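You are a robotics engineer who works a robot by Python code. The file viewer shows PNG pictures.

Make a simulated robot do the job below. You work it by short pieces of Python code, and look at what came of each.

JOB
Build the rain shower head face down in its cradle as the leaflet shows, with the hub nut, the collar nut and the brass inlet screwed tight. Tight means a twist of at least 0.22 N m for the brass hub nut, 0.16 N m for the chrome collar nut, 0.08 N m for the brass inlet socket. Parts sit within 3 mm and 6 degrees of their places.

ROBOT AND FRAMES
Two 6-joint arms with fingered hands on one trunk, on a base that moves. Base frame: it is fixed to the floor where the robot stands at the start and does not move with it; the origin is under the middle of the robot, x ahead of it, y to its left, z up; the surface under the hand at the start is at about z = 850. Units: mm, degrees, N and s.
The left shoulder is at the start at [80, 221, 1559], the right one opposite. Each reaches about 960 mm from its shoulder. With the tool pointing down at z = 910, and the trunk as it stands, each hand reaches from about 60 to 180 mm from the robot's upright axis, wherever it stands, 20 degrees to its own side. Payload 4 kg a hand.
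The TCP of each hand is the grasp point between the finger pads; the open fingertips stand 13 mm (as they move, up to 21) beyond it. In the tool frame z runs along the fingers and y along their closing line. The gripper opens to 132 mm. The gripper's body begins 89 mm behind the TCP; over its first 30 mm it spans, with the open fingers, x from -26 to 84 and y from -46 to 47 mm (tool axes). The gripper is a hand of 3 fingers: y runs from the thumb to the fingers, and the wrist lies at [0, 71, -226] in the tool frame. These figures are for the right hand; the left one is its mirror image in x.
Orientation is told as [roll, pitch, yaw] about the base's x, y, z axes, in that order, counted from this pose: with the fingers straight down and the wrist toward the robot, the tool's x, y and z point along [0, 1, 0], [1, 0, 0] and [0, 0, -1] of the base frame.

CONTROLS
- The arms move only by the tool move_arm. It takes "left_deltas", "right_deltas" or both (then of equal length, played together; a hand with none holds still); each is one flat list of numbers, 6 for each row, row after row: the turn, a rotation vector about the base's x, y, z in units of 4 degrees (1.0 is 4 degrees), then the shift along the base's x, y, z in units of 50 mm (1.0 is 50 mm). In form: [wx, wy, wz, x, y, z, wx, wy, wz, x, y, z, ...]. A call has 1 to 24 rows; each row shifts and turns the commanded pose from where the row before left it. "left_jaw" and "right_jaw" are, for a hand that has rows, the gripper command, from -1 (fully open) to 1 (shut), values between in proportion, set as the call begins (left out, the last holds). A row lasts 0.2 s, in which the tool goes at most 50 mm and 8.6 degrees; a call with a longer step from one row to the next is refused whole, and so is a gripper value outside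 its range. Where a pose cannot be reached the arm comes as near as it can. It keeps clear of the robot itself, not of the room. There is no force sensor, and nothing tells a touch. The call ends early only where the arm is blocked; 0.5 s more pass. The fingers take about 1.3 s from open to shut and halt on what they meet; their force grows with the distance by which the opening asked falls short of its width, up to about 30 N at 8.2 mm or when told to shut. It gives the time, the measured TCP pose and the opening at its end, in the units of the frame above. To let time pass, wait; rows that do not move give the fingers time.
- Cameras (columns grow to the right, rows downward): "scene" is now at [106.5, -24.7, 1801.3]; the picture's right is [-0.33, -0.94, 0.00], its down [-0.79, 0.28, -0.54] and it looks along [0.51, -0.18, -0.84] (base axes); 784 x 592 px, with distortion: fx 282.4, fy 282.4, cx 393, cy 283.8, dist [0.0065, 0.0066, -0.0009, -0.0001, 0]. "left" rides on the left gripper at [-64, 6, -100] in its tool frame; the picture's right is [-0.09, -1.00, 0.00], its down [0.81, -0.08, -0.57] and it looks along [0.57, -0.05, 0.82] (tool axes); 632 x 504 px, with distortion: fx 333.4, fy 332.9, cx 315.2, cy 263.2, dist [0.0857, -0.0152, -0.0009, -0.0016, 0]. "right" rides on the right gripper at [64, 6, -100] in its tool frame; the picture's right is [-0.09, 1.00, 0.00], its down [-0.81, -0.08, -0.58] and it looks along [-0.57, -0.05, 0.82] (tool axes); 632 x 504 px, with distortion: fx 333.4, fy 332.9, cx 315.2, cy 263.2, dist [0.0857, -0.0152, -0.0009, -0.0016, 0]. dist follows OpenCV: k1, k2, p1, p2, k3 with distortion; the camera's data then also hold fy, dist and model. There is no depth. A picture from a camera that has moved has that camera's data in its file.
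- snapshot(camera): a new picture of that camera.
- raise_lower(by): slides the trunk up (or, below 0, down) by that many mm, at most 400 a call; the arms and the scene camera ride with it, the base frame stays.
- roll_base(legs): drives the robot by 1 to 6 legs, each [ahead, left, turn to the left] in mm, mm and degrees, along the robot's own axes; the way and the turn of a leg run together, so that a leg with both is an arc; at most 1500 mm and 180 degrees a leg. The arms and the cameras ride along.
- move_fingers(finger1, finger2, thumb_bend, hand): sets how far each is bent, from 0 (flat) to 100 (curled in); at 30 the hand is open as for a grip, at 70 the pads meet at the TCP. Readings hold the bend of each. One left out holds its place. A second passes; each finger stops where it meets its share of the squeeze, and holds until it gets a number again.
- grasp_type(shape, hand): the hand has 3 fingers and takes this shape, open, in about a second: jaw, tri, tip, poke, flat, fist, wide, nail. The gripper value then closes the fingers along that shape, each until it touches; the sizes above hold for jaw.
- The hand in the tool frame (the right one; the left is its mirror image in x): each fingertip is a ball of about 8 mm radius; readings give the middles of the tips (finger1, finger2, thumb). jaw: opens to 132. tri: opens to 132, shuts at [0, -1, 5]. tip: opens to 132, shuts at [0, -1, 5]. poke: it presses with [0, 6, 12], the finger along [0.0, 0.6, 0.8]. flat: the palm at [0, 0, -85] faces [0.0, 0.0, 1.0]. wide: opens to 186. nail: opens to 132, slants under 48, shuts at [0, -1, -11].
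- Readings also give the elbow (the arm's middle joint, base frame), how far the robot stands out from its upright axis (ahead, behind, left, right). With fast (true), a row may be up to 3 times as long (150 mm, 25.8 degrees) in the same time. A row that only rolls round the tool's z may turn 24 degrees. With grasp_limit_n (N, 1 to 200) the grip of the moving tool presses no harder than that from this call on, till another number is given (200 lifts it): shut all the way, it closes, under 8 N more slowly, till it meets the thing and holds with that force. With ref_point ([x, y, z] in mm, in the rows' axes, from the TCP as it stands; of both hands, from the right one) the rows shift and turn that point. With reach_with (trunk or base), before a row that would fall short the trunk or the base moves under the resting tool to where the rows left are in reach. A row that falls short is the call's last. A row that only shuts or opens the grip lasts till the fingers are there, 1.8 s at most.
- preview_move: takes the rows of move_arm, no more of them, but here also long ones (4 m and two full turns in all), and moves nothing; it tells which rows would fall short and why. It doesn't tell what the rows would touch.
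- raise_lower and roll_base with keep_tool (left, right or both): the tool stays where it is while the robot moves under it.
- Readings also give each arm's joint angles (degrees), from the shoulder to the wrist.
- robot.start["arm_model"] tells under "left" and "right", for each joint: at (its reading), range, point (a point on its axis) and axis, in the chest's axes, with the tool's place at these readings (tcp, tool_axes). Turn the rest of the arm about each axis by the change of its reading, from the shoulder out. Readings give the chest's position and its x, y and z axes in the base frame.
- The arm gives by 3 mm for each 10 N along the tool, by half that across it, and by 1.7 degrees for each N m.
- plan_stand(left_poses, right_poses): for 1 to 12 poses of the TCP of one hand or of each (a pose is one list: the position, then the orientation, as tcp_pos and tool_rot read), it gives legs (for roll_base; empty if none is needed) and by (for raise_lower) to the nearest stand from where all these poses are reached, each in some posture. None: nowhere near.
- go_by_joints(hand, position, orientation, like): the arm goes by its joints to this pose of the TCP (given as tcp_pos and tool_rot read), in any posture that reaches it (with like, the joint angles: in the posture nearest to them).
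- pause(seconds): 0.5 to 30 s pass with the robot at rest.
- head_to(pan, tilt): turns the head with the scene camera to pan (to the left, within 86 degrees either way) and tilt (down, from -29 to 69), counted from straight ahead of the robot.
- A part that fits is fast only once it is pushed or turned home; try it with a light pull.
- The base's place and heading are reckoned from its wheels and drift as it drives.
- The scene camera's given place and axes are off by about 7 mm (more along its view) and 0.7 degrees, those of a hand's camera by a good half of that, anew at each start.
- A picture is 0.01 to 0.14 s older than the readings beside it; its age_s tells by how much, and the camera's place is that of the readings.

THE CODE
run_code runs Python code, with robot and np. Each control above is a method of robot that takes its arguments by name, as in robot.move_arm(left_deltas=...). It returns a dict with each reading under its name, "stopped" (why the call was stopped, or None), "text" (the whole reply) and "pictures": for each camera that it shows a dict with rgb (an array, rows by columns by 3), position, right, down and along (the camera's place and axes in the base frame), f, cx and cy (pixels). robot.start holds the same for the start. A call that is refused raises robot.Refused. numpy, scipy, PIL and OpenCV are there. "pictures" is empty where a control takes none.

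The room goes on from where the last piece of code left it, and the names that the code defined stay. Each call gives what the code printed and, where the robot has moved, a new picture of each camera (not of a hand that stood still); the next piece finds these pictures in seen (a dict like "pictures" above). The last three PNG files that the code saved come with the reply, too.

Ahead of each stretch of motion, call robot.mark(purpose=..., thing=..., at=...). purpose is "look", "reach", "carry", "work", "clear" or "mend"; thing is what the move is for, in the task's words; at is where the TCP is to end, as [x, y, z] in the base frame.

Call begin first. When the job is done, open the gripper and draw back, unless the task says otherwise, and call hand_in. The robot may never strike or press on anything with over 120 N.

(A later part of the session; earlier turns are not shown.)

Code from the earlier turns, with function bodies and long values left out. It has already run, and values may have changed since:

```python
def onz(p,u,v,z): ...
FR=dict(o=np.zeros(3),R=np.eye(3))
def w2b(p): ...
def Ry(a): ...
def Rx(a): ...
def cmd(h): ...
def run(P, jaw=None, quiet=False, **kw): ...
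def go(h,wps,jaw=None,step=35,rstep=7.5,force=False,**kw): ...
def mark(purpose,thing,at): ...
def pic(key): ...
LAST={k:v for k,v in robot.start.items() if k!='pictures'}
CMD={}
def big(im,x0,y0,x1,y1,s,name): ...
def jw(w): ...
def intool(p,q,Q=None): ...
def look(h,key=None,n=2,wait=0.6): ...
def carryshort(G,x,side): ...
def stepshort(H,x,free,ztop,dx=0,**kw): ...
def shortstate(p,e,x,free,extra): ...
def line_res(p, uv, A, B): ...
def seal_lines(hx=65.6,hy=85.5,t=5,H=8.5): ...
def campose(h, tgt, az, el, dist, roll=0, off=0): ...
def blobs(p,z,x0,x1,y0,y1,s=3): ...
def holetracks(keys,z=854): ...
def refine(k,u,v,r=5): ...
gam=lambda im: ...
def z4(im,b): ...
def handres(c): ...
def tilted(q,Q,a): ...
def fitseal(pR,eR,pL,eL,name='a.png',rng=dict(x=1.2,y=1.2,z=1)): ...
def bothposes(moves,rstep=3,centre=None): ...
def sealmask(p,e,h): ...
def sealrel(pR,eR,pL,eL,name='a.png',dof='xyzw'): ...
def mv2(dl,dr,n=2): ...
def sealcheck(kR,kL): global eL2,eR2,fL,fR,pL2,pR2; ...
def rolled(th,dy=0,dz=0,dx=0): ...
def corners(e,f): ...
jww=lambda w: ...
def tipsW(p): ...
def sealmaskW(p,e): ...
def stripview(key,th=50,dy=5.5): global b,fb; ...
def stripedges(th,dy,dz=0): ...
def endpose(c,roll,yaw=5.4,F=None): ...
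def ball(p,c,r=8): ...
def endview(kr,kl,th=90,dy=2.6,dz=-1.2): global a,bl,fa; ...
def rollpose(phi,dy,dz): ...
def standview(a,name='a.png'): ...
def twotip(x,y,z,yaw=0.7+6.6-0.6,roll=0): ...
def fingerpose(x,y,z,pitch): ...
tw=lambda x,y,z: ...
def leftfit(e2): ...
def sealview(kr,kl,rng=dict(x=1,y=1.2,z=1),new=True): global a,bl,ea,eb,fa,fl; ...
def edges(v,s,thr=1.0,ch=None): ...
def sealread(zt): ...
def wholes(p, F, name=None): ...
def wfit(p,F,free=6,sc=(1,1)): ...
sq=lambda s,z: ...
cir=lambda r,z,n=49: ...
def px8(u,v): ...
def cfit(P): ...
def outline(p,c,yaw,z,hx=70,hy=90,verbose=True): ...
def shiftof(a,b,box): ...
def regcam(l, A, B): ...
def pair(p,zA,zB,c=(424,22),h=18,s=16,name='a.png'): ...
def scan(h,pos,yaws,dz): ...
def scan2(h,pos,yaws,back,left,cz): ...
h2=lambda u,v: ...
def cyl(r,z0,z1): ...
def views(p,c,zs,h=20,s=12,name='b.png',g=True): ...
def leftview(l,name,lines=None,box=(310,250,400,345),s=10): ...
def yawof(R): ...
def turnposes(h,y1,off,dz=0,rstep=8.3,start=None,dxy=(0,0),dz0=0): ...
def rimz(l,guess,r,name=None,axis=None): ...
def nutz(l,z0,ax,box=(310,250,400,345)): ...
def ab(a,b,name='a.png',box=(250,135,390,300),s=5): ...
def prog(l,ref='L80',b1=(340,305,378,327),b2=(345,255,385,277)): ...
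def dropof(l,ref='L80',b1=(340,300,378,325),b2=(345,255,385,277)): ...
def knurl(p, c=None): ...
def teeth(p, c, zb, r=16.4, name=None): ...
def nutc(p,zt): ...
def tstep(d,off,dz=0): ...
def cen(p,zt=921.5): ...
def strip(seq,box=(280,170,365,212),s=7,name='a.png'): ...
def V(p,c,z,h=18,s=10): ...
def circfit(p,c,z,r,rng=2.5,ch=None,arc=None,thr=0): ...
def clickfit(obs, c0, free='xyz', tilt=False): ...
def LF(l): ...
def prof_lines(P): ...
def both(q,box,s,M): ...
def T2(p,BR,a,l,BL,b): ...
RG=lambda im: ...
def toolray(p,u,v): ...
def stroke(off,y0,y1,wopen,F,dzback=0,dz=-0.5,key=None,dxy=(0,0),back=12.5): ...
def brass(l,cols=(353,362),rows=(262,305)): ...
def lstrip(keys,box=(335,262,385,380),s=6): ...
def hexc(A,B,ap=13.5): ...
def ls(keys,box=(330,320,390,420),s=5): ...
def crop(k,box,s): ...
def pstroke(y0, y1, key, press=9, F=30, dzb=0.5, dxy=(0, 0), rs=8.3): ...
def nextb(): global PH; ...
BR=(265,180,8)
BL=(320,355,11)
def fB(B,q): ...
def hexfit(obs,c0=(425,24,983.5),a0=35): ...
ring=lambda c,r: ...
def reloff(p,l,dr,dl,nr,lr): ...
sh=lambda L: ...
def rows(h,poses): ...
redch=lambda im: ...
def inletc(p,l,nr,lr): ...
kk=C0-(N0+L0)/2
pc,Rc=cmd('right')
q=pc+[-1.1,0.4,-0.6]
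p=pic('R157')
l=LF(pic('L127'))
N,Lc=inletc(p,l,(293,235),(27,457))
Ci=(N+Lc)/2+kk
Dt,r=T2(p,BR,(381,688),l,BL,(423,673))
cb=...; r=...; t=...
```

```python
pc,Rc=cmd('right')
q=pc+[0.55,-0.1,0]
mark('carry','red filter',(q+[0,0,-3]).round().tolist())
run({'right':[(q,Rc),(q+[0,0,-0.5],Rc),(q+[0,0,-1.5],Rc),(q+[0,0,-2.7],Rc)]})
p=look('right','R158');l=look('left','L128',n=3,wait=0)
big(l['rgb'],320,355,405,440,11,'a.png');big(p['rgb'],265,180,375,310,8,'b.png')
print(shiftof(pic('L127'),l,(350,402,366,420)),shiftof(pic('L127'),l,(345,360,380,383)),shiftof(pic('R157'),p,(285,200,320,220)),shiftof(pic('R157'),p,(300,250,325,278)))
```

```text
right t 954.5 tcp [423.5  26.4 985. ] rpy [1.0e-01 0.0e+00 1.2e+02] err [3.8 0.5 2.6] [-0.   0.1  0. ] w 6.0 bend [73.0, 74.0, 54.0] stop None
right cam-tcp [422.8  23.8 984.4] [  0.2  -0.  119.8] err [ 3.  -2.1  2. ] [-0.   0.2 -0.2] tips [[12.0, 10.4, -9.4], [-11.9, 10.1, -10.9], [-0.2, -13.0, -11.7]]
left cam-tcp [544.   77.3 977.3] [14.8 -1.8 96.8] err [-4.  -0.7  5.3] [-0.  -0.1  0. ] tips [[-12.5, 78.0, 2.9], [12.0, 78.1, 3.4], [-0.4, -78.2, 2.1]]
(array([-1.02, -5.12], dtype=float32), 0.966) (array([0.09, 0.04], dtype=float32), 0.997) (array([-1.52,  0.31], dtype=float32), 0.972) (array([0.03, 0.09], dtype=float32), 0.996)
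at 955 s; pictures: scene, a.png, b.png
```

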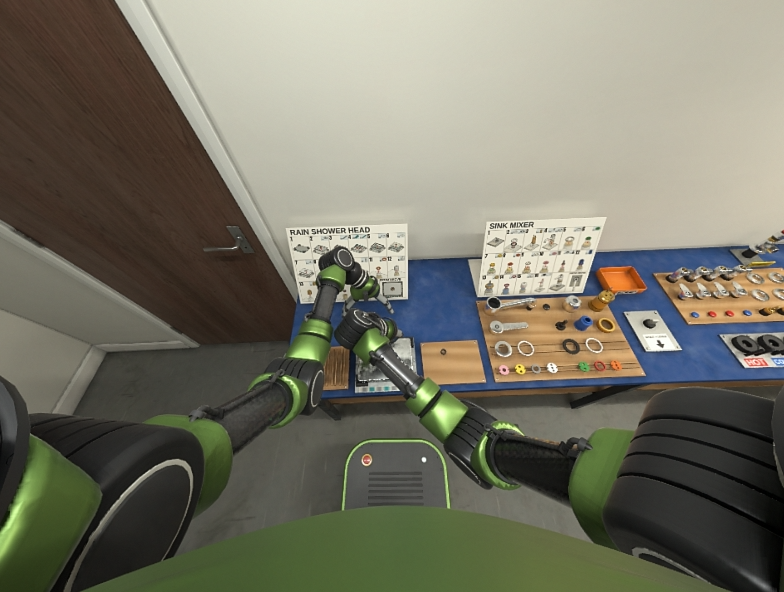

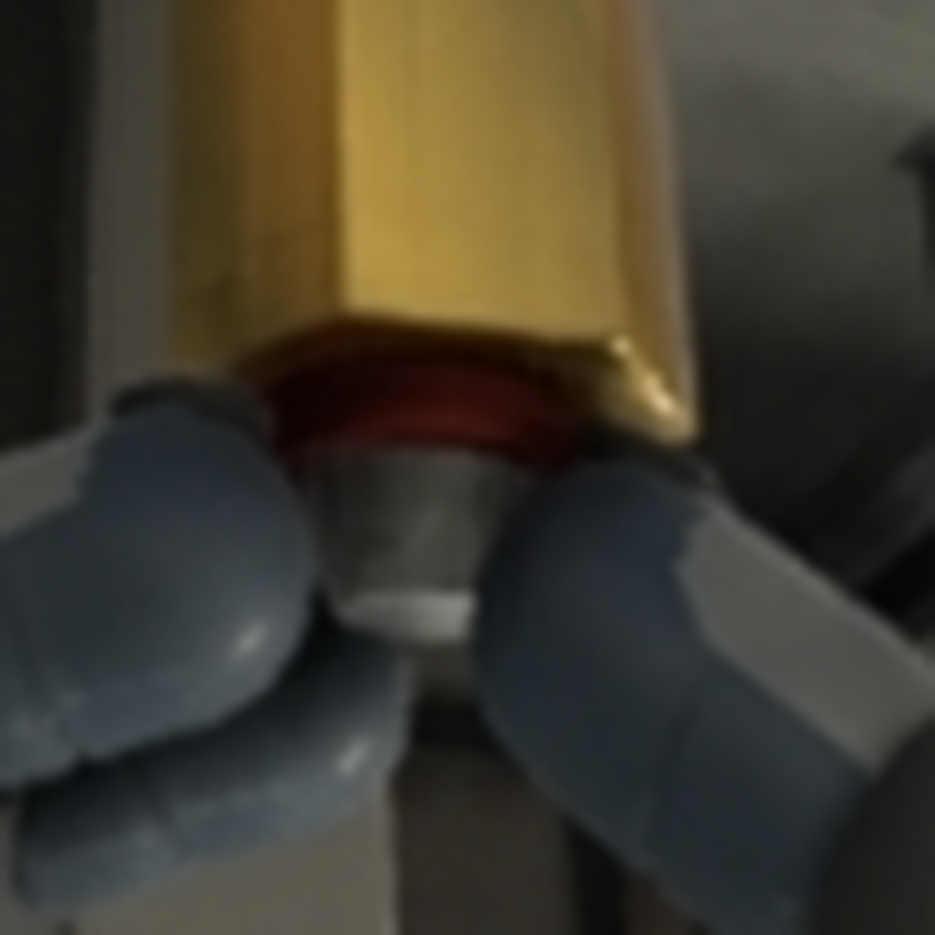

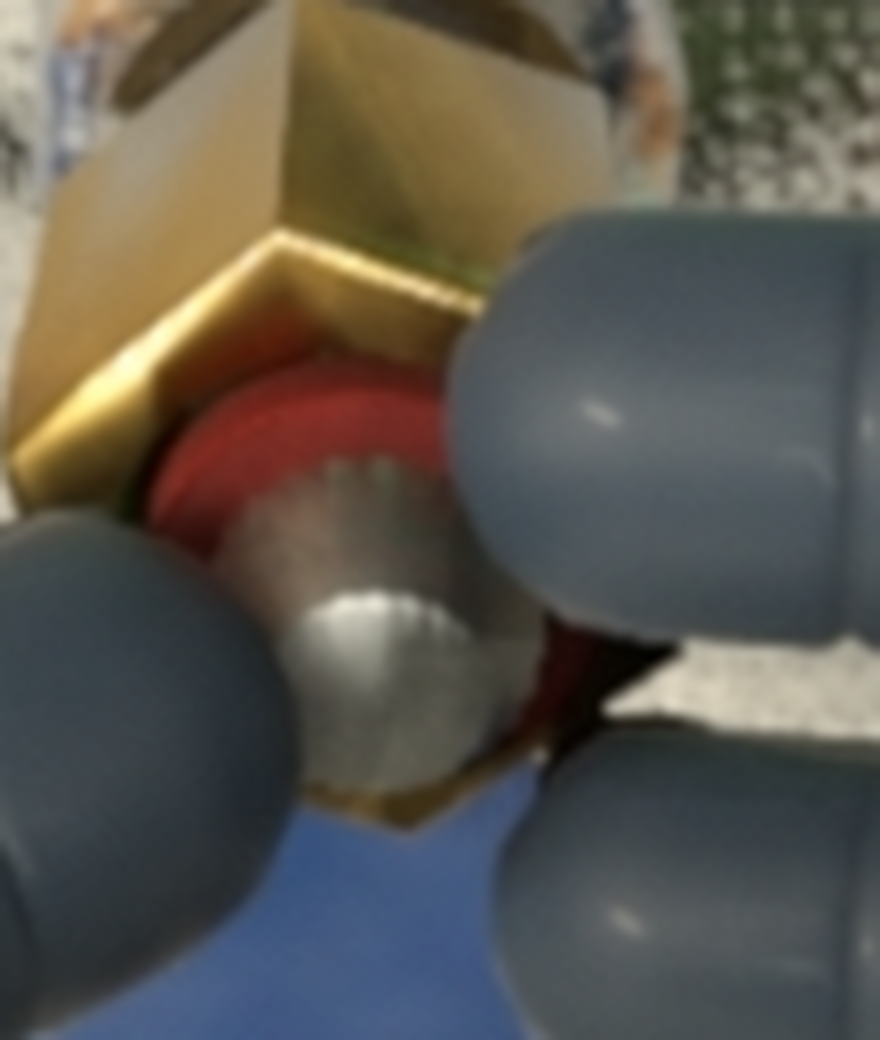

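```python
pc,Rc=cmd('right')
mark('clear','red filter',[423,24,984])
run({'right':[(pc,Rc)]},{'right':jw(26)})
p=look('right','R159');l=look('left','L129',n=3,wait=0)
big(l['rgb'],320,355,405,440,11,'a.png');big(p['rgb'],265,180,375,310,8,'b.png')
```

```text
right t 956.3 tcp [423.   24.7 983.5] rpy [1.0e-01 0.0e+00 1.2e+02] err [ 3.2 -1.2  1.1] [-0.   0.1  0. ] w 25.8 bend [68.0, 67.0, 48.0] stop None
right cam-tcp [422.6  23.8 984.3] [  0.2  -0.  119.8] err [ 2.9 -2.1  1.9] [-0.   0.2 -0.2] tips [[12.3, 20.8, -11.2], [-11.9, 21.4, -10.4], [-0.1, -22.3, -11.5]]
left cam-tcp [544.   77.3 977.3] [14.8 -1.8 96.8] err [-4.  -0.7  5.3] [-0.  -0.1  0. ] tips [[-12.5, 78.0, 2.9], [12.0, 78.1, 3.4], [-0.4, -78.2, 2.1]]
at 957 s; pictures: scene, right, a.png, b.png
```

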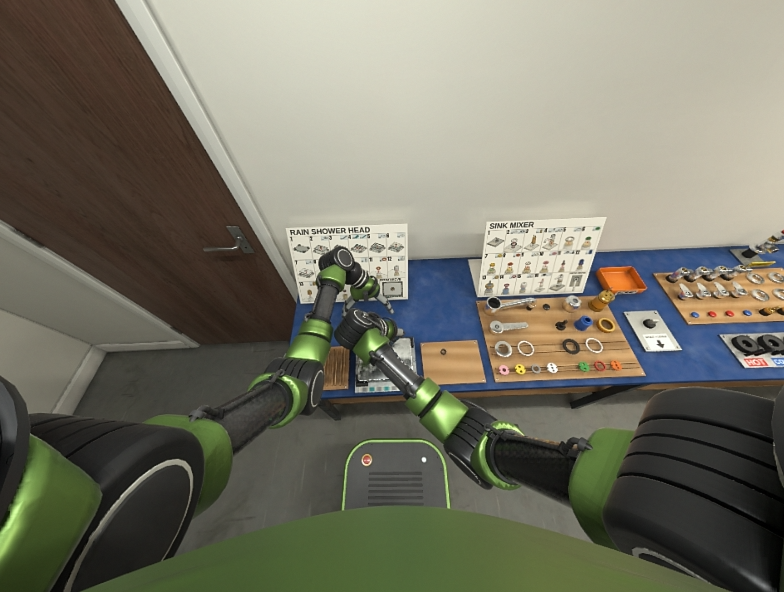

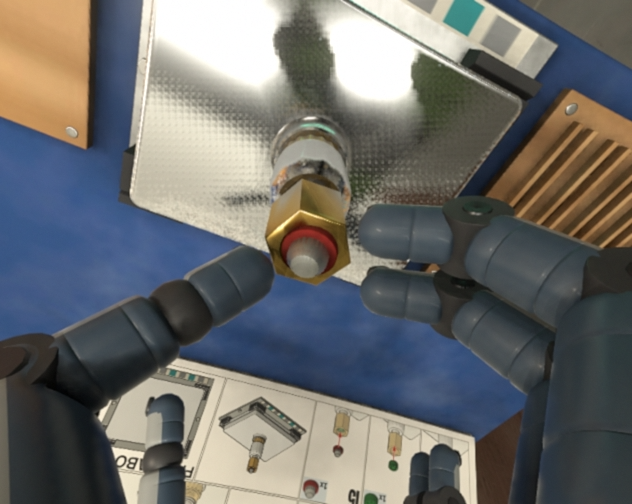

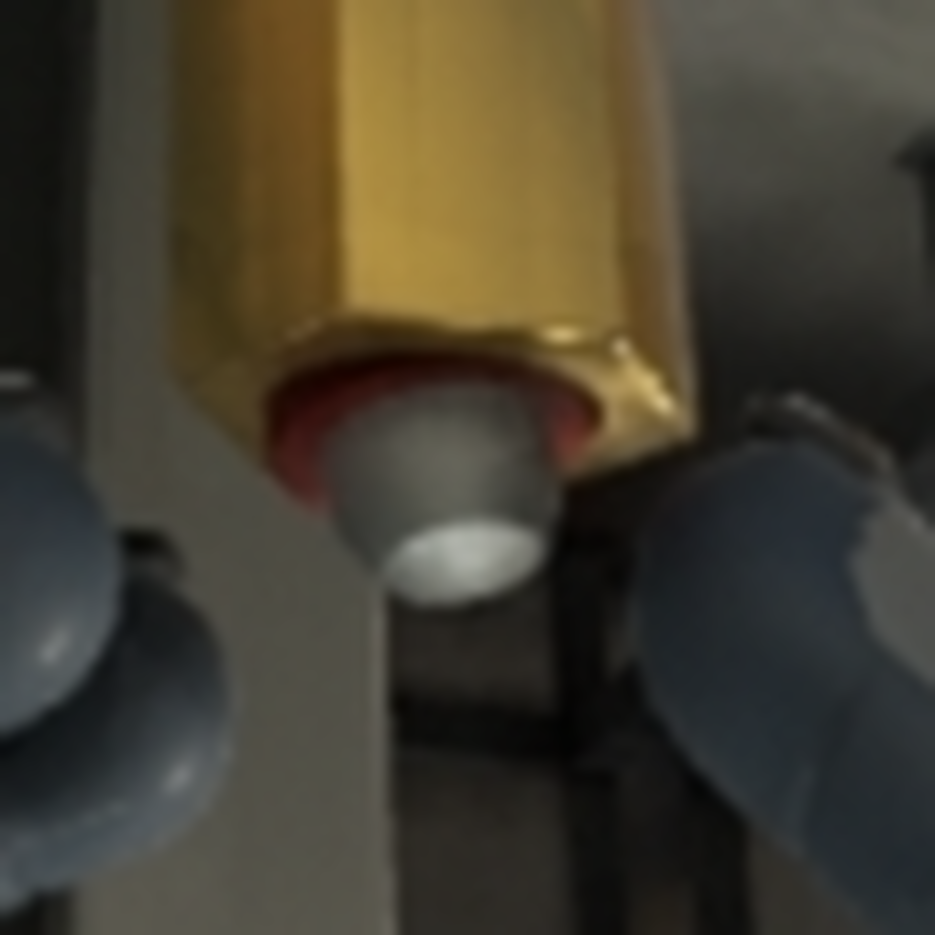

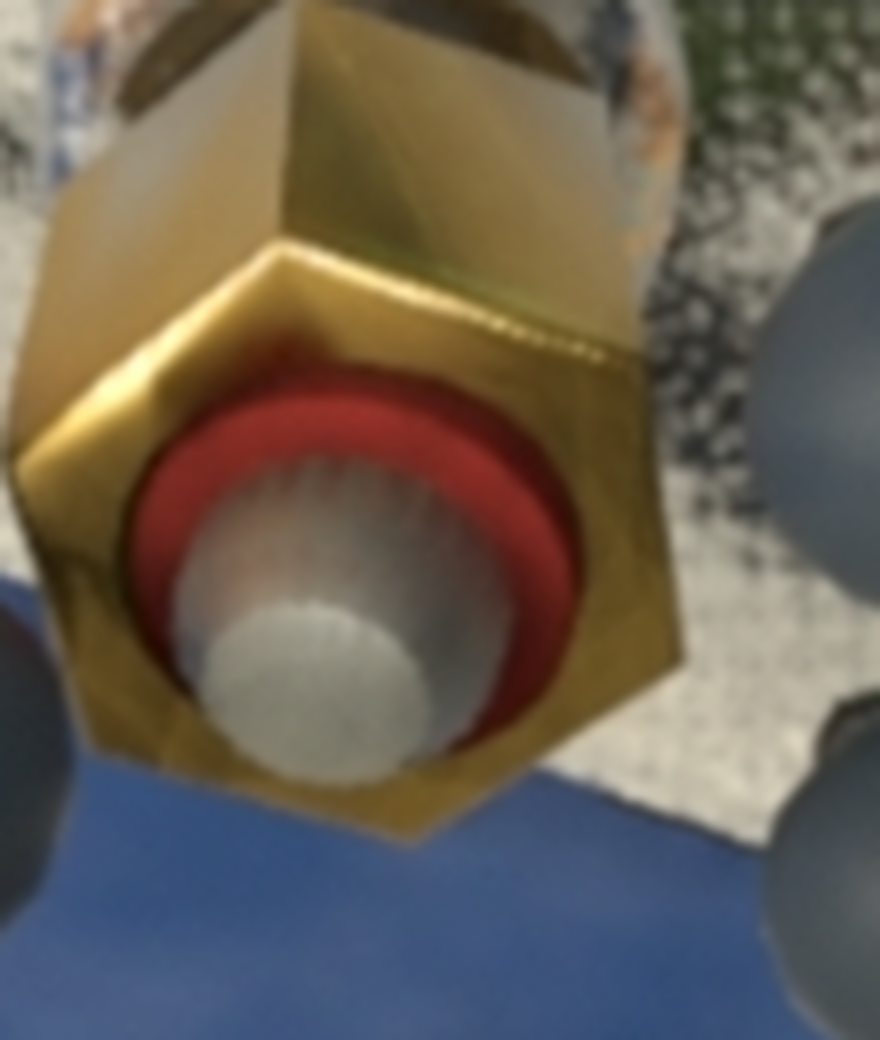

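```python
p=pic('R159');l=LF(pic('L129'))
N,Lc=inletc(p,l,(284,245),(20,478));Ci=(N+Lc)/2+kk;print('bore',Ci,intool(p,Ci))
Dt,r=T2(p,BR,(317,693),l,BL,(464,562));print('dome top',Dt-Ci,r)
cb,t,r=clickfit([(p,BR,[(133,560),(160,475),(235,405),(330,385),(440,410),(530,485),(572,580),(555,670),(490,740)],9.55,4.2),(l,BL,[(270,450),(285,485),(320,510),(597,420),(570,460)],9.55,4.2),(p,BR,[(317,693)],0,11.8),(l,BL,[(464,562)],0,11.8)],Dt-[0,0,11.8],tilt=True);print(t,r)
print('bottom centre',cb-Ci)
ax=(Rx(t[0])@Ry(t[1]))[:,2];print('axis',ax,np.degrees(np.arccos(ax[2])),np.degrees(np.arctan2(ax[1],ax[0])),'in tool',p['tool'][1].T@ax)
big(l['rgb'],335,378,385,415,18,'a.png')
print(LAST['right_bend'],LAST['right_fingertips'])
```

```text
bore [424.79562553  23.17005777 983.44721299] [-1.55816942 -1.62314422  0.87160329]
dome top [ 1.47757336 -0.90426899  8.46996194] [[1.0, 0.1], [0.6, -0.0]]
[9.3 7.5] [ 0.9 -0.3  0.2  0.5  0.5 -0.4 -0.7 -0.7  0.5  1.2  0.6  0.9 -0.7  0.1
 -0.  -0.3  1.2  0.6  0.2  0.1]
bottom centre [-0.20562553  0.55994223 -2.84721299]
axis [ 0.13052619 -0.16022128  0.97841303] 11.926632950542169 -50.83160330373905 in tool [-0.03086999 -0.20322979 -0.97864432]
[68.0, 67.0, 48.0] [[12.3, 20.8, -11.2], [-11.9, 21.4, -10.4], [-0.1, -22.3, -11.5]]
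at 957 s; pictures: a.png
```

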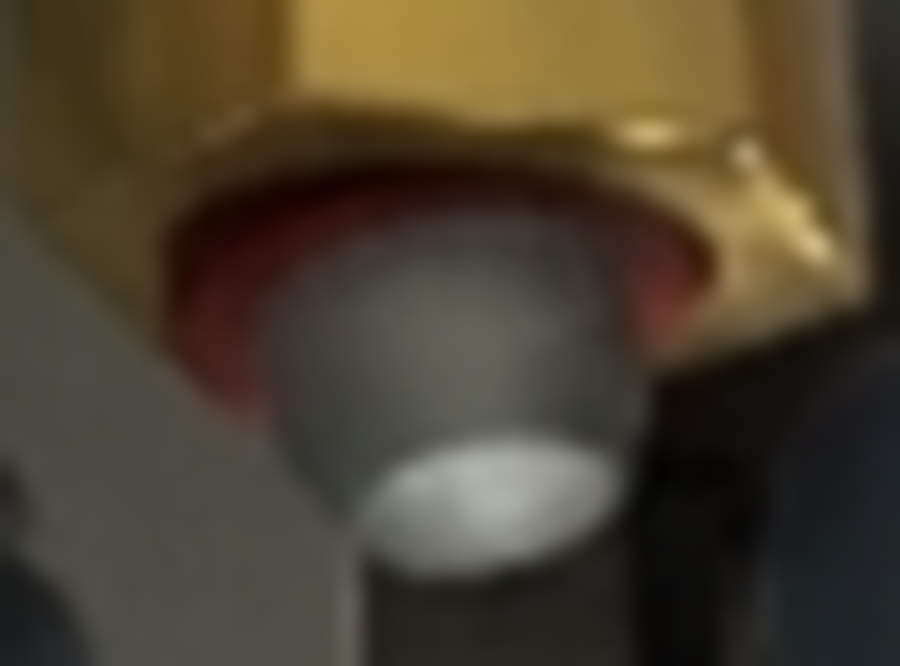

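```python
pc,Rc=cmd('right')
sh_=Rc@np.array([-2.0,23.0,0])
q=pc+sh_+[0,0,11.5]
mark('mend','red filter',q.round().tolist())
run({'right':[(pc+0.08*sh_+[0,0,6],Rc),(pc+0.25*sh_+[0,0,12],Rc),(pc+0.65*sh_+[0,0,13],Rc),(pc+0.93*sh_+[0,0,12.5],Rc),(q,Rc)]})
p=look('right','R160');l=look('left','L130',n=3,wait=0)
big(l['rgb'],320,365,405,450,11,'a.png');big(p['rgb'],195,170,335,310,7,'b.png')
```

```text
right t 958.0 tcp [415.3  39.1 995.9] rpy [1.0e-01 0.0e+00 1.2e+02] err [ 5.3 -7.7  2. ] [-0.   0.1  0. ] w 25.9 bend [68.0, 67.0, 48.0] stop None
right cam-tcp [415.7  38.3 994.2] [ 2.000e-01 -1.000e-01  1.198e+02] err [ 5.7 -8.5  0.3] [ 0.   0.2 -0.2] tips [[12.3, 20.8, -11.2], [-11.9, 21.4, -10.4], [-0.1, -22.3, -11.5]]
left cam-tcp [544.1  77.3 977.3] [14.8 -1.8 96.8] err [-3.9 -0.7  5.3] [-0.  -0.1  0. ] tips [[-12.5, 78.0, 2.9], [12.0, 78.1, 3.4], [-0.4, -78.2, 2.1]]
at 959 s; pictures: scene, right, a.png, b.png
```

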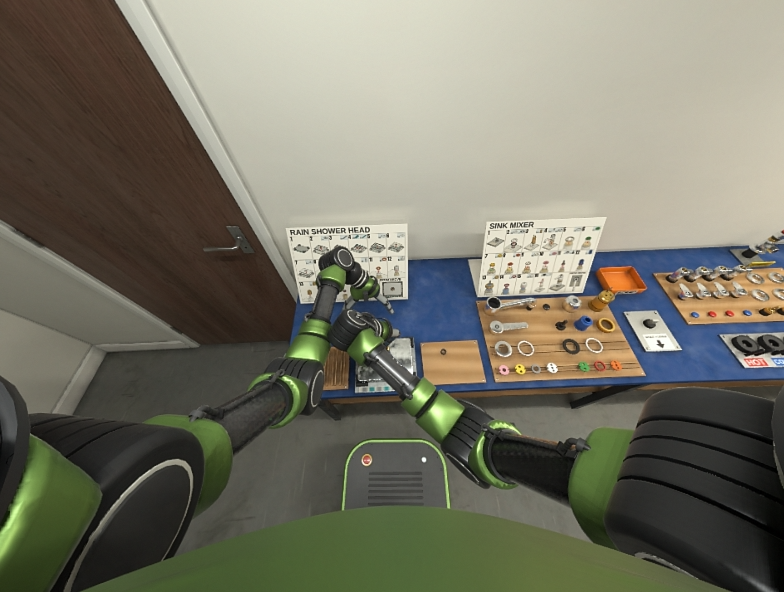

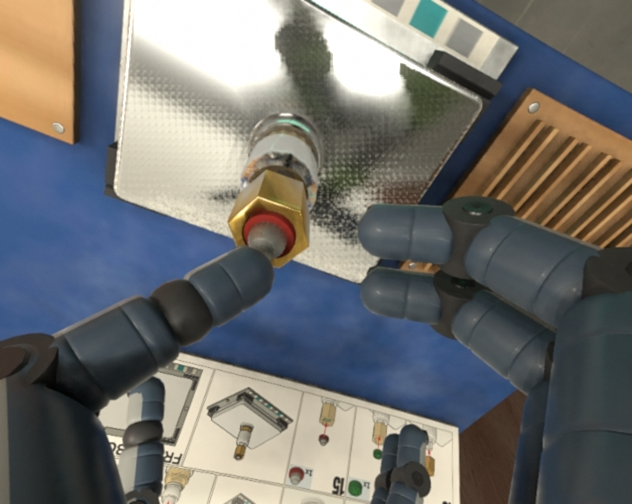

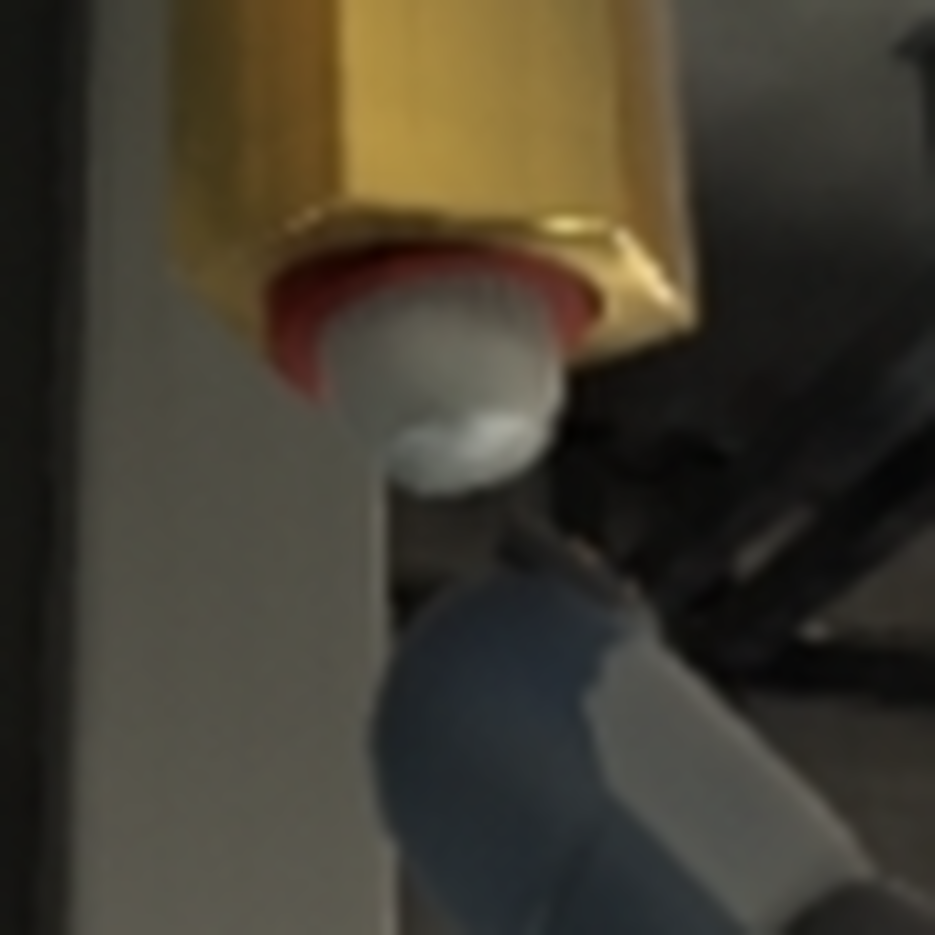

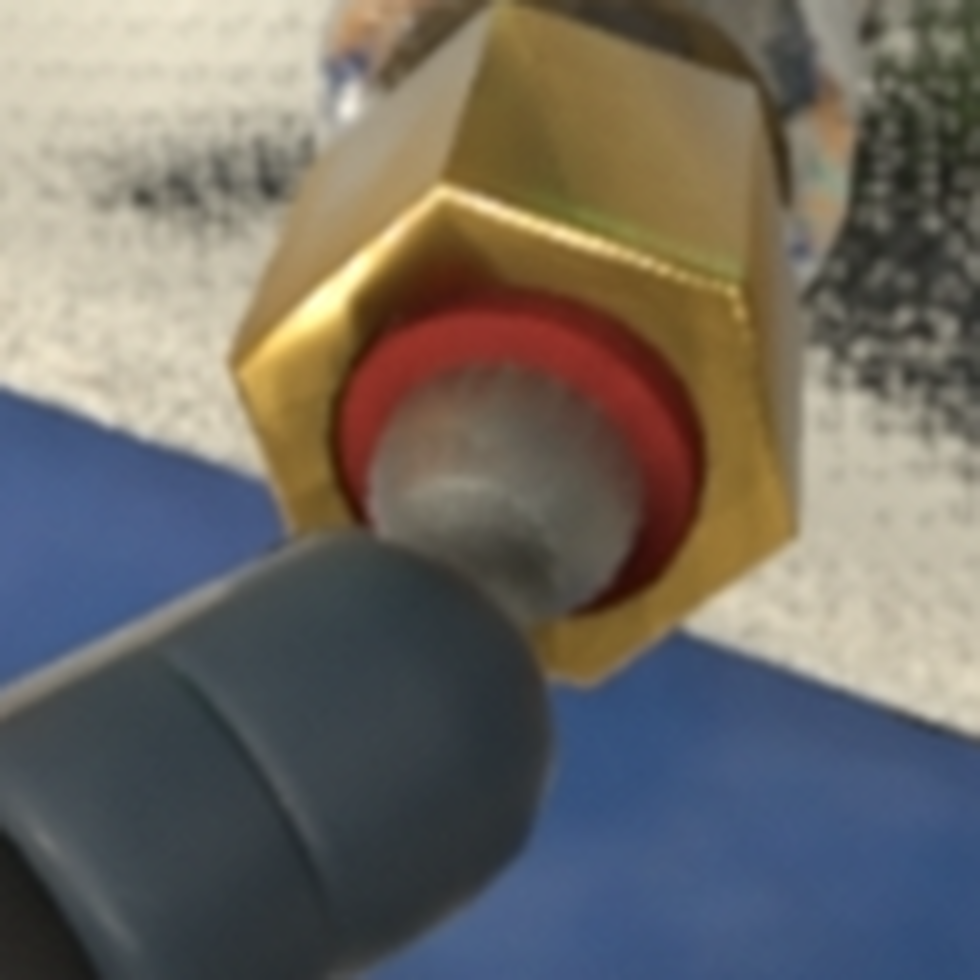

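```python
print(LAST['text'][:2500])
pc,Rc=cmd('right')
d_=FR['R']@(Rc@np.array([0,7.,0]))/50
pv=robot.preview_move(right_deltas=[0,0,0,float(d_[0]),float(d_[1]),0.0]);print(pv['text'][:900])
```

```text
time: 958.6
left_tcp_pos: [840.2, -116.5, 978.7]
left_tool_rot: [14.8, -1.9, 50.3]
left_gripper_width: 141.1
left_shape: wide
left_bend: [27.0, 27.0, 31.0]
left_fingertips: [[-12.5, 78.0, 2.9], [12.0, 78.1, 3.4], [-0.4, -78.2, 2.1]]
left_joint angles: [-6.8, 20.7, 0.0, 68.9, 40.4, -91.3, 110.8]
left_elbow: [723.8, 177.9, 1240.6]
right_tcp_pos: [722.9, -48.5, 996.0]
right_tool_rot: [0.1, 0.0, 73.6]
right_gripper_width: 25.9
right_shape: nail
right_bend: [68.0, 67.0, 48.0]
right_fingertips: [[12.3, 20.8, -11.2], [-11.9, 21.4, -10.4], [-0.1, -22.3, -11.5]]
right_joint angles: [-48.2, 9.1, 0.0, 88.7, -39.9, -106.6, -82.0]
right_elbow: [398.1, 19.5, 1212.9]
trunk travel left (down, up): [-831.0, 9.0]
robot x, y, heading: [408.2, 225.3, -47.6]
stands out: [658.0, 290.0, 301.0, 321.0]
chest position: [413.5, 222.2, 1579.3]
chest axes: [[0.6708, -0.7416, -0.0023], [0.7416, 0.6708, -0.0005], [0.0019, -0.0014, 1.0]]
head pan, tilt: [0.1, 57.0]
right hand would fall short: row 1 (row 1: the arm would meet the other arm; short by 7.0 mm and 0.0 degrees; the last pose is in reach with the trunk moved by -50.0 mm; with reach_with the robot looks for a place from which the rows are in reach)
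right fingertips at the last pose, as now bent (base frame): [[720.0, -19.0, 1007.0], [743.0, -26.0, 1006.0], [720.0, -64.0, 1008.0]]
at 959 s; pictures: scene
```

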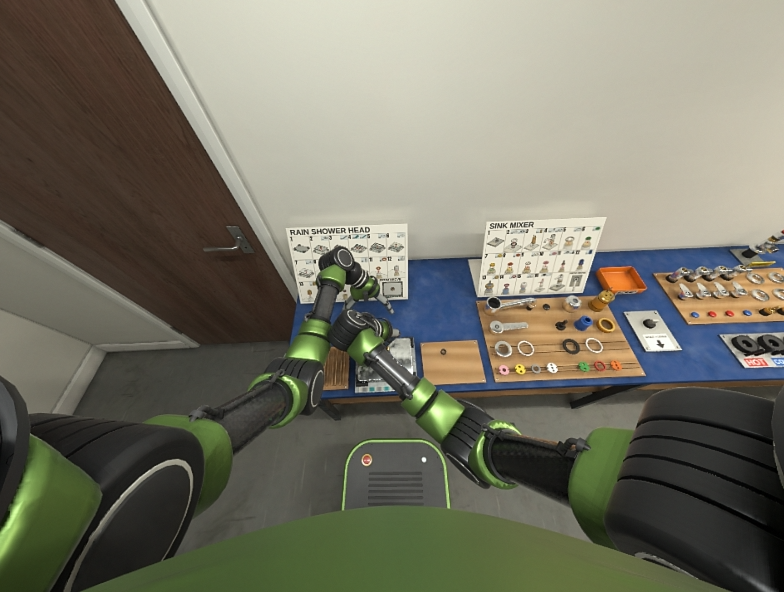

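```python
p=pic('R160')
CMD['right']=(w2b(p['tool'][0]-np.array([3.0,-1.3,1.0])),CMD['right'][1])
print('dome in tool',intool(p,onz(p,262,248.5,991.9)))
pc,Rc=cmd('right')
mark('mend','red filter',[416,38,991])
run({'right':[(pc,Rc)]},{'right':jw(8)},quiet=True)
run({'right':[(pc+[0,0,-1.5],Rc),(pc+[0,0,-3],Rc)]})
p=look('right','R161');l=look('left','L131',n=3,wait=0)
big(l['rgb'],320,365,405,450,11,'a.png');big(p['rgb'],195,170,335,310,7,'b.png')
```

```text
dome in tool [ -0.35423982 -18.1777976    2.24517231]
right t 960.9 tcp [416.   38.5 994.8] rpy [1.0e-01 0.0e+00 1.2e+02] err [ 3.3 -1.1  4.6] [-0.   0.1  0. ] w 8.2 bend [73.0, 73.0, 54.0] stop None
right cam-tcp [415.8  36.8 993.5] [ 2.000e-01 -1.000e-01  1.198e+02] err [ 3.1 -2.8  3.3] [-0.   0.2 -0.2] tips [[12.3, 11.9, -11.7], [-11.4, 12.7, -11.1], [0.0, -12.2, -11.8]]
left cam-tcp [544.   77.3 977.3] [14.8 -1.8 96.8] err [-4.  -0.7  5.3] [-0.  -0.1  0. ] tips [[-12.5, 78.0, 2.9], [12.0, 78.1, 3.4], [-0.4, -78.2, 2.1]]
at 961 s; pictures: scene, right, a.png, b.png
```

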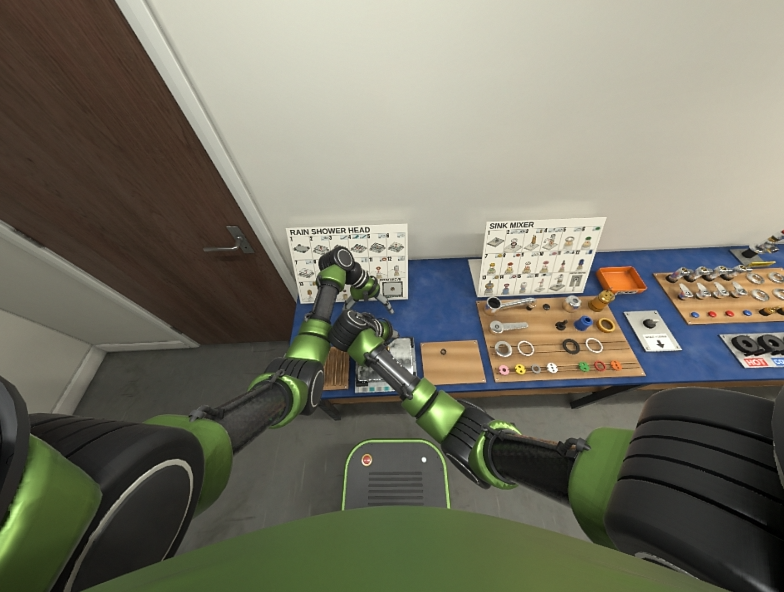

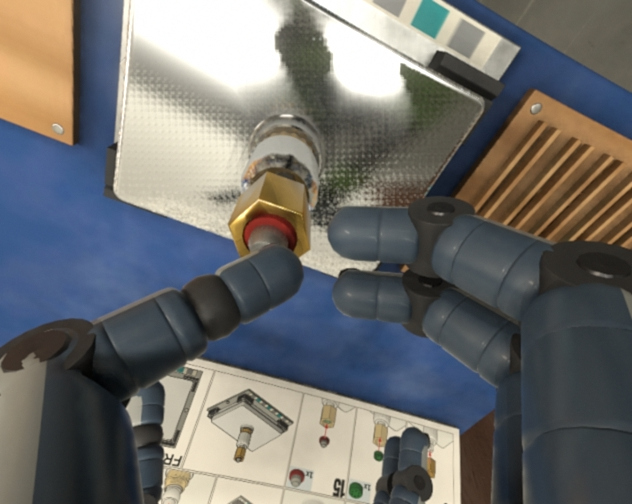

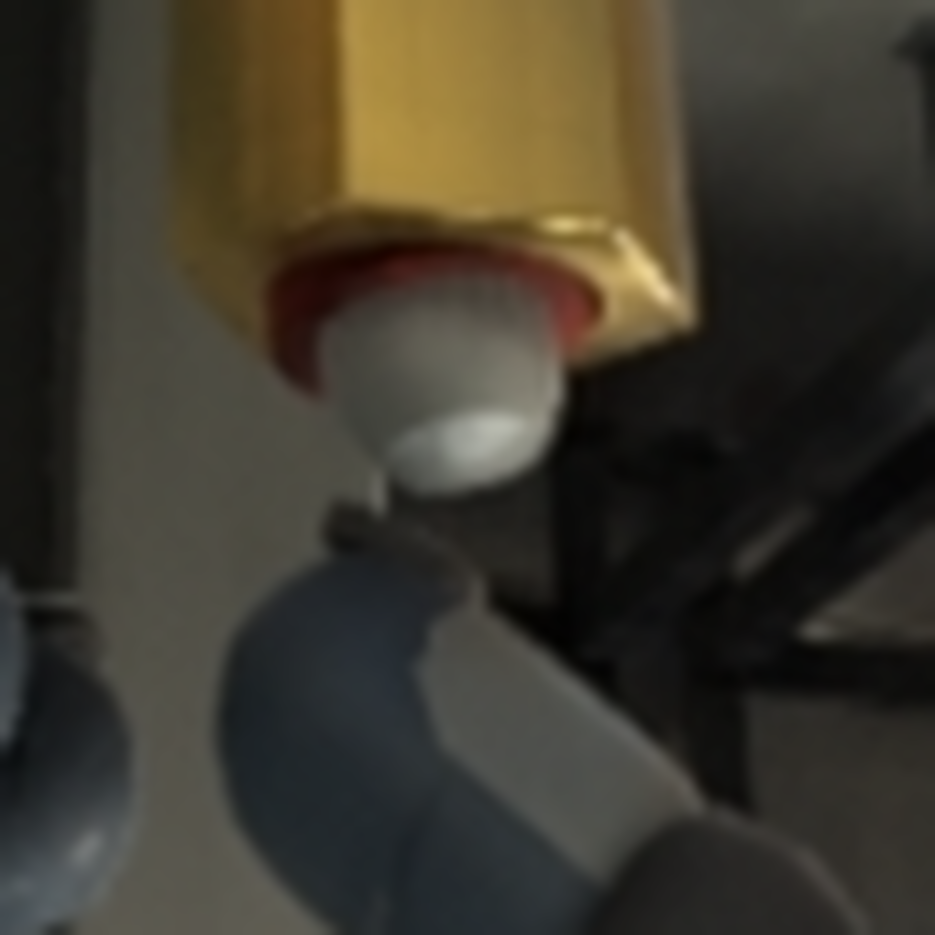

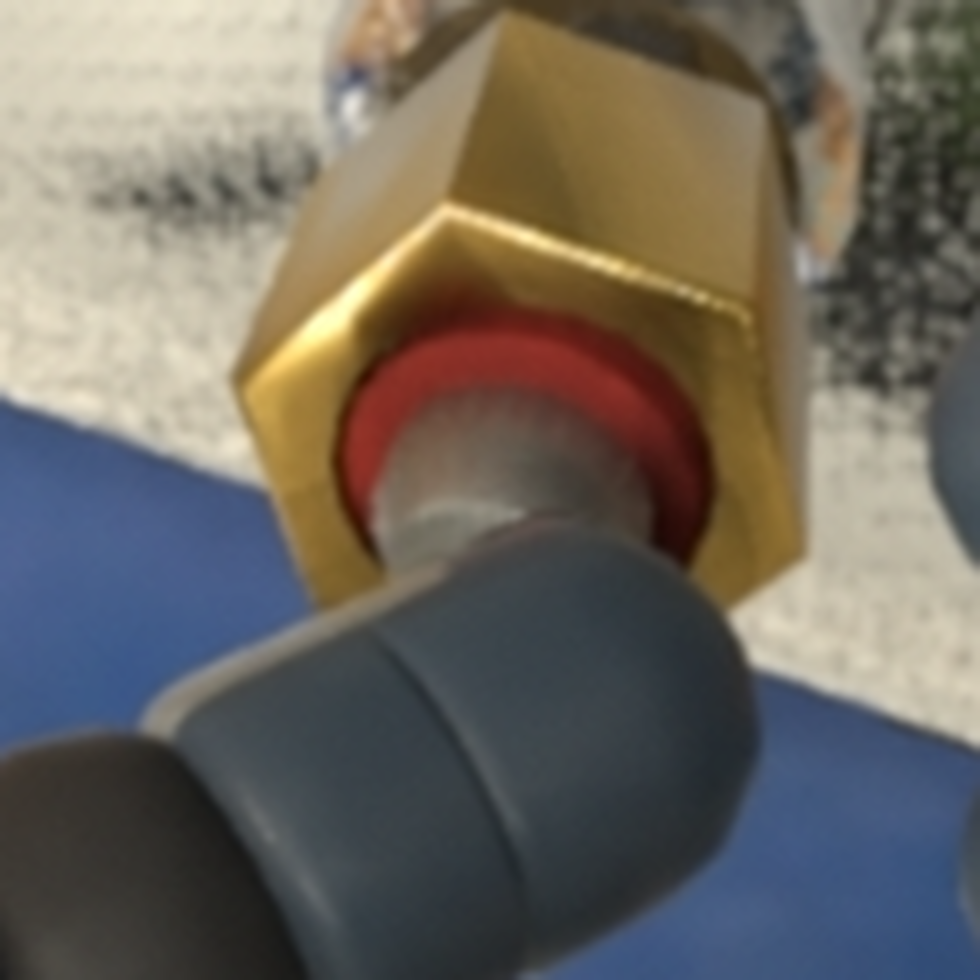

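```python
print([s for s in LAST['text'].split('\n') if 'short' in s or 'note' in s.lower()])
pc,Rc=cmd('right')
dv=Rc@np.array([0,-1.0,0])+[0,0,-4.0]
P=[(pc+dv*s,Rc) for s in (0.35,0.7,1.0)]
pv=robot.preview_move(right_deltas=[float(x) for x in rows('right',P).ravel()]);print(pv['text'][:400])
if pv['text'].startswith('every row'):
    mark('mend','red filter',[416,37,989])
    run({'right':P})
    p=look('right','R162');l=look('left','L132',n=3,wait=0)
    big(l['rgb'],320,365,405,450,11,'a.png');big(p['rgb'],195,170,335,310,7,'b.png')
```

```text
[]
every row is in reach
right fingertips at the last pose, as now bent (base frame): [[715.0, -36.0, 1001.0], [738.0, -43.0, 1001.0], [720.0, -63.0, 1002.0]]
right t 962.3 tcp [416.2  38.  991.3] rpy [1.000e-01 0.000e+00 1.201e+02] err [ 3.1 -0.7  5.1] [-0.1  0.1  0.1] w 8.2 bend [73.0, 73.0, 54.0] stop None
right cam-tcp [417.1  35.9 990.3] [ 1.000e-01 -1.000e-01  1.199e+02] err [ 3.9 -2.8  4.1] [ 0.   0.1 -0.1] tips [[12.3, 11.9, -11.7], [-11.4, 12.7, -11.1], [0.0, -12.2, -11.8]]
left cam-tcp [544.   77.3 977.3] [14.8 -1.8 96.8] err [-4.  -0.7  5.3] [-0.  -0.1  0. ] tips [[-12.5, 78.0, 2.9], [12.0, 78.1, 3.4], [-0.4, -78.2, 2.1]]
at 963 s; pictures: scene, right, a.png, b.png
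```

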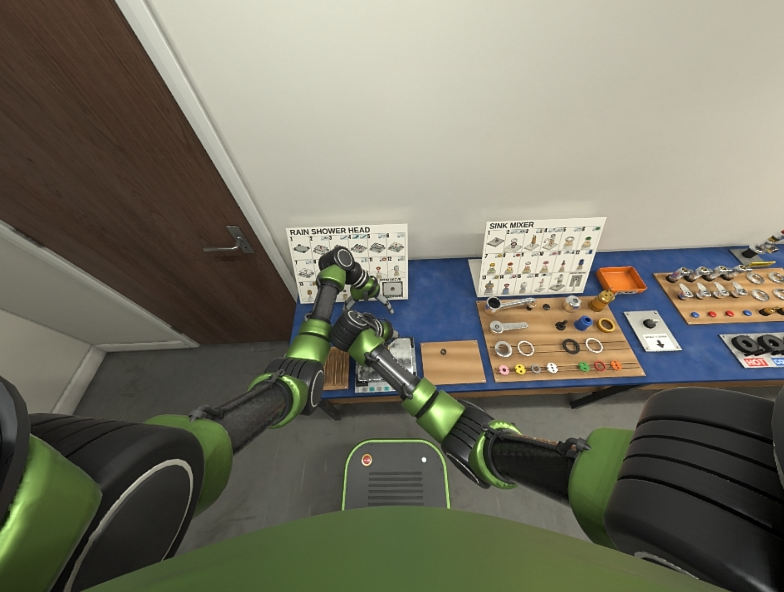

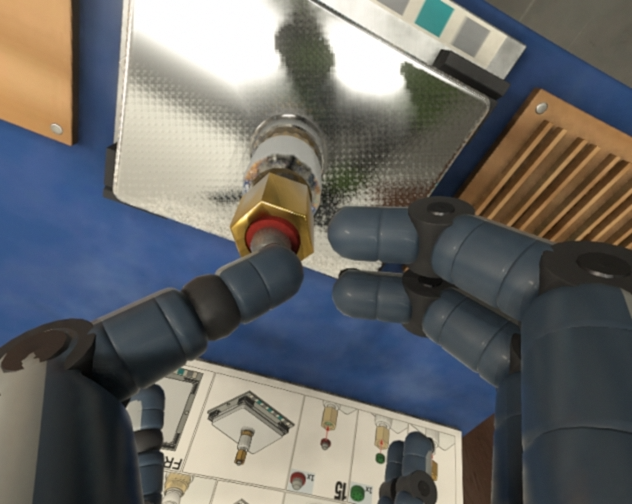

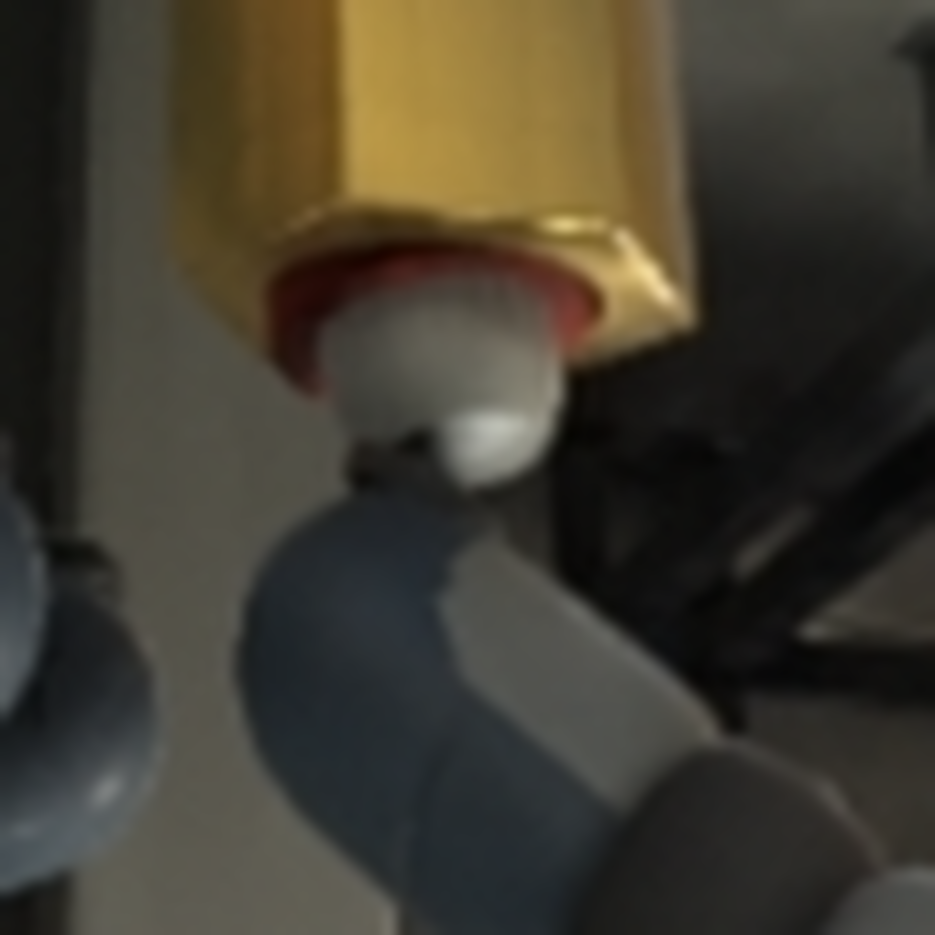

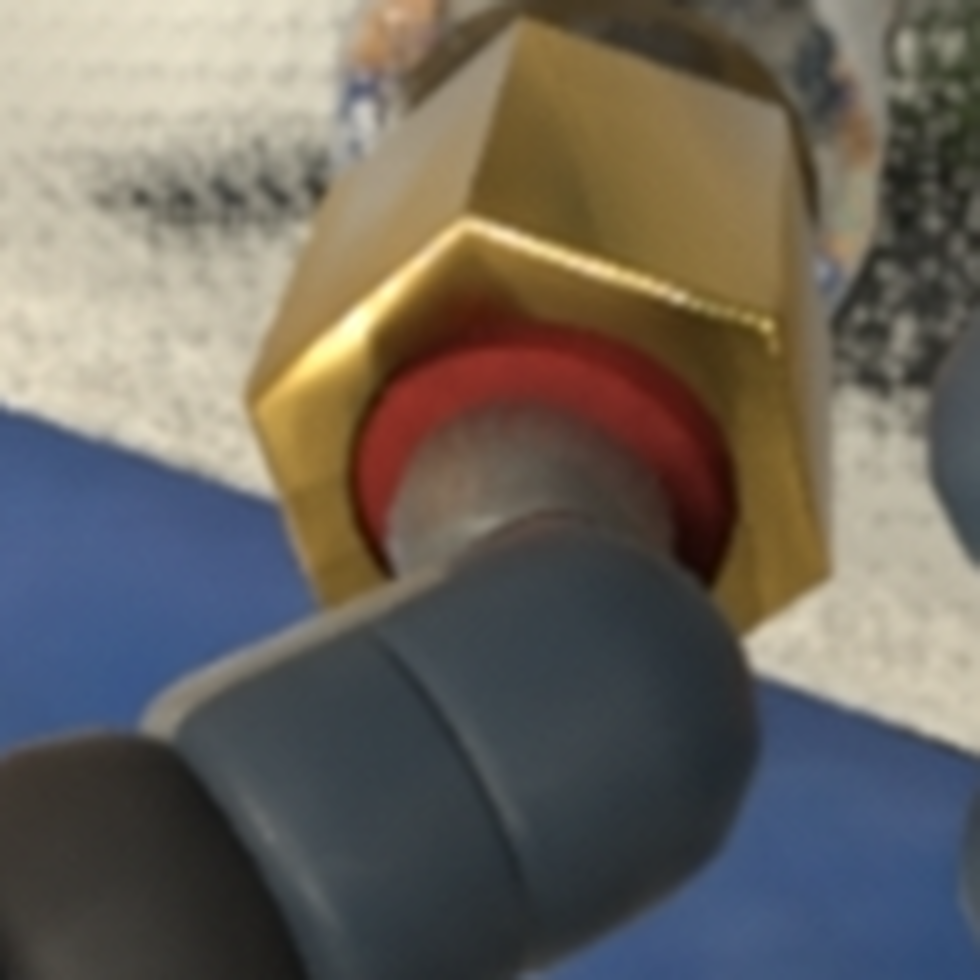

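```python
pc,Rc=cmd('right')
dv=Rc@np.array([0,-0.3,0])+[0,0,-2.2]
mark('mend','red filter',[417,36,988])
run({'right':[(pc+dv*s,Rc) for s in (0.5,1.0)]})
p=look('right','R163');l=look('left','L133',n=3,wait=0)
big(l['rgb'],320,365,405,450,11,'a.png');big(p['rgb'],195,170,335,310,7,'b.png')
```

```text
right t 963.4 tcp [416.2  38.  991.2] rpy [1.0e-01 0.0e+00 1.2e+02] err [ 2.9 -0.4  7.2] [-0.   0.1  0. ] w 8.2 bend [73.0, 73.0, 54.0] stop None
right cam-tcp [417.1  35.9 990.3] [ 1.000e-01 -1.000e-01  1.199e+02] err [ 3.8 -2.5  6.3] [ 0.   0.1 -0.1] tips [[12.3, 11.9, -11.7], [-11.4, 12.7, -11.1], [0.0, -12.2, -11.8]]
left cam-tcp [544.   77.3 977.3] [14.8 -1.8 96.8] err [-4.  -0.7  5.3] [-0.  -0.1  0. ] tips [[-12.5, 78.0, 2.9], [12.0, 78.1, 3.4], [-0.4, -78.2, 2.1]]
at 964 s; pictures: scene, a.png, b.png
```

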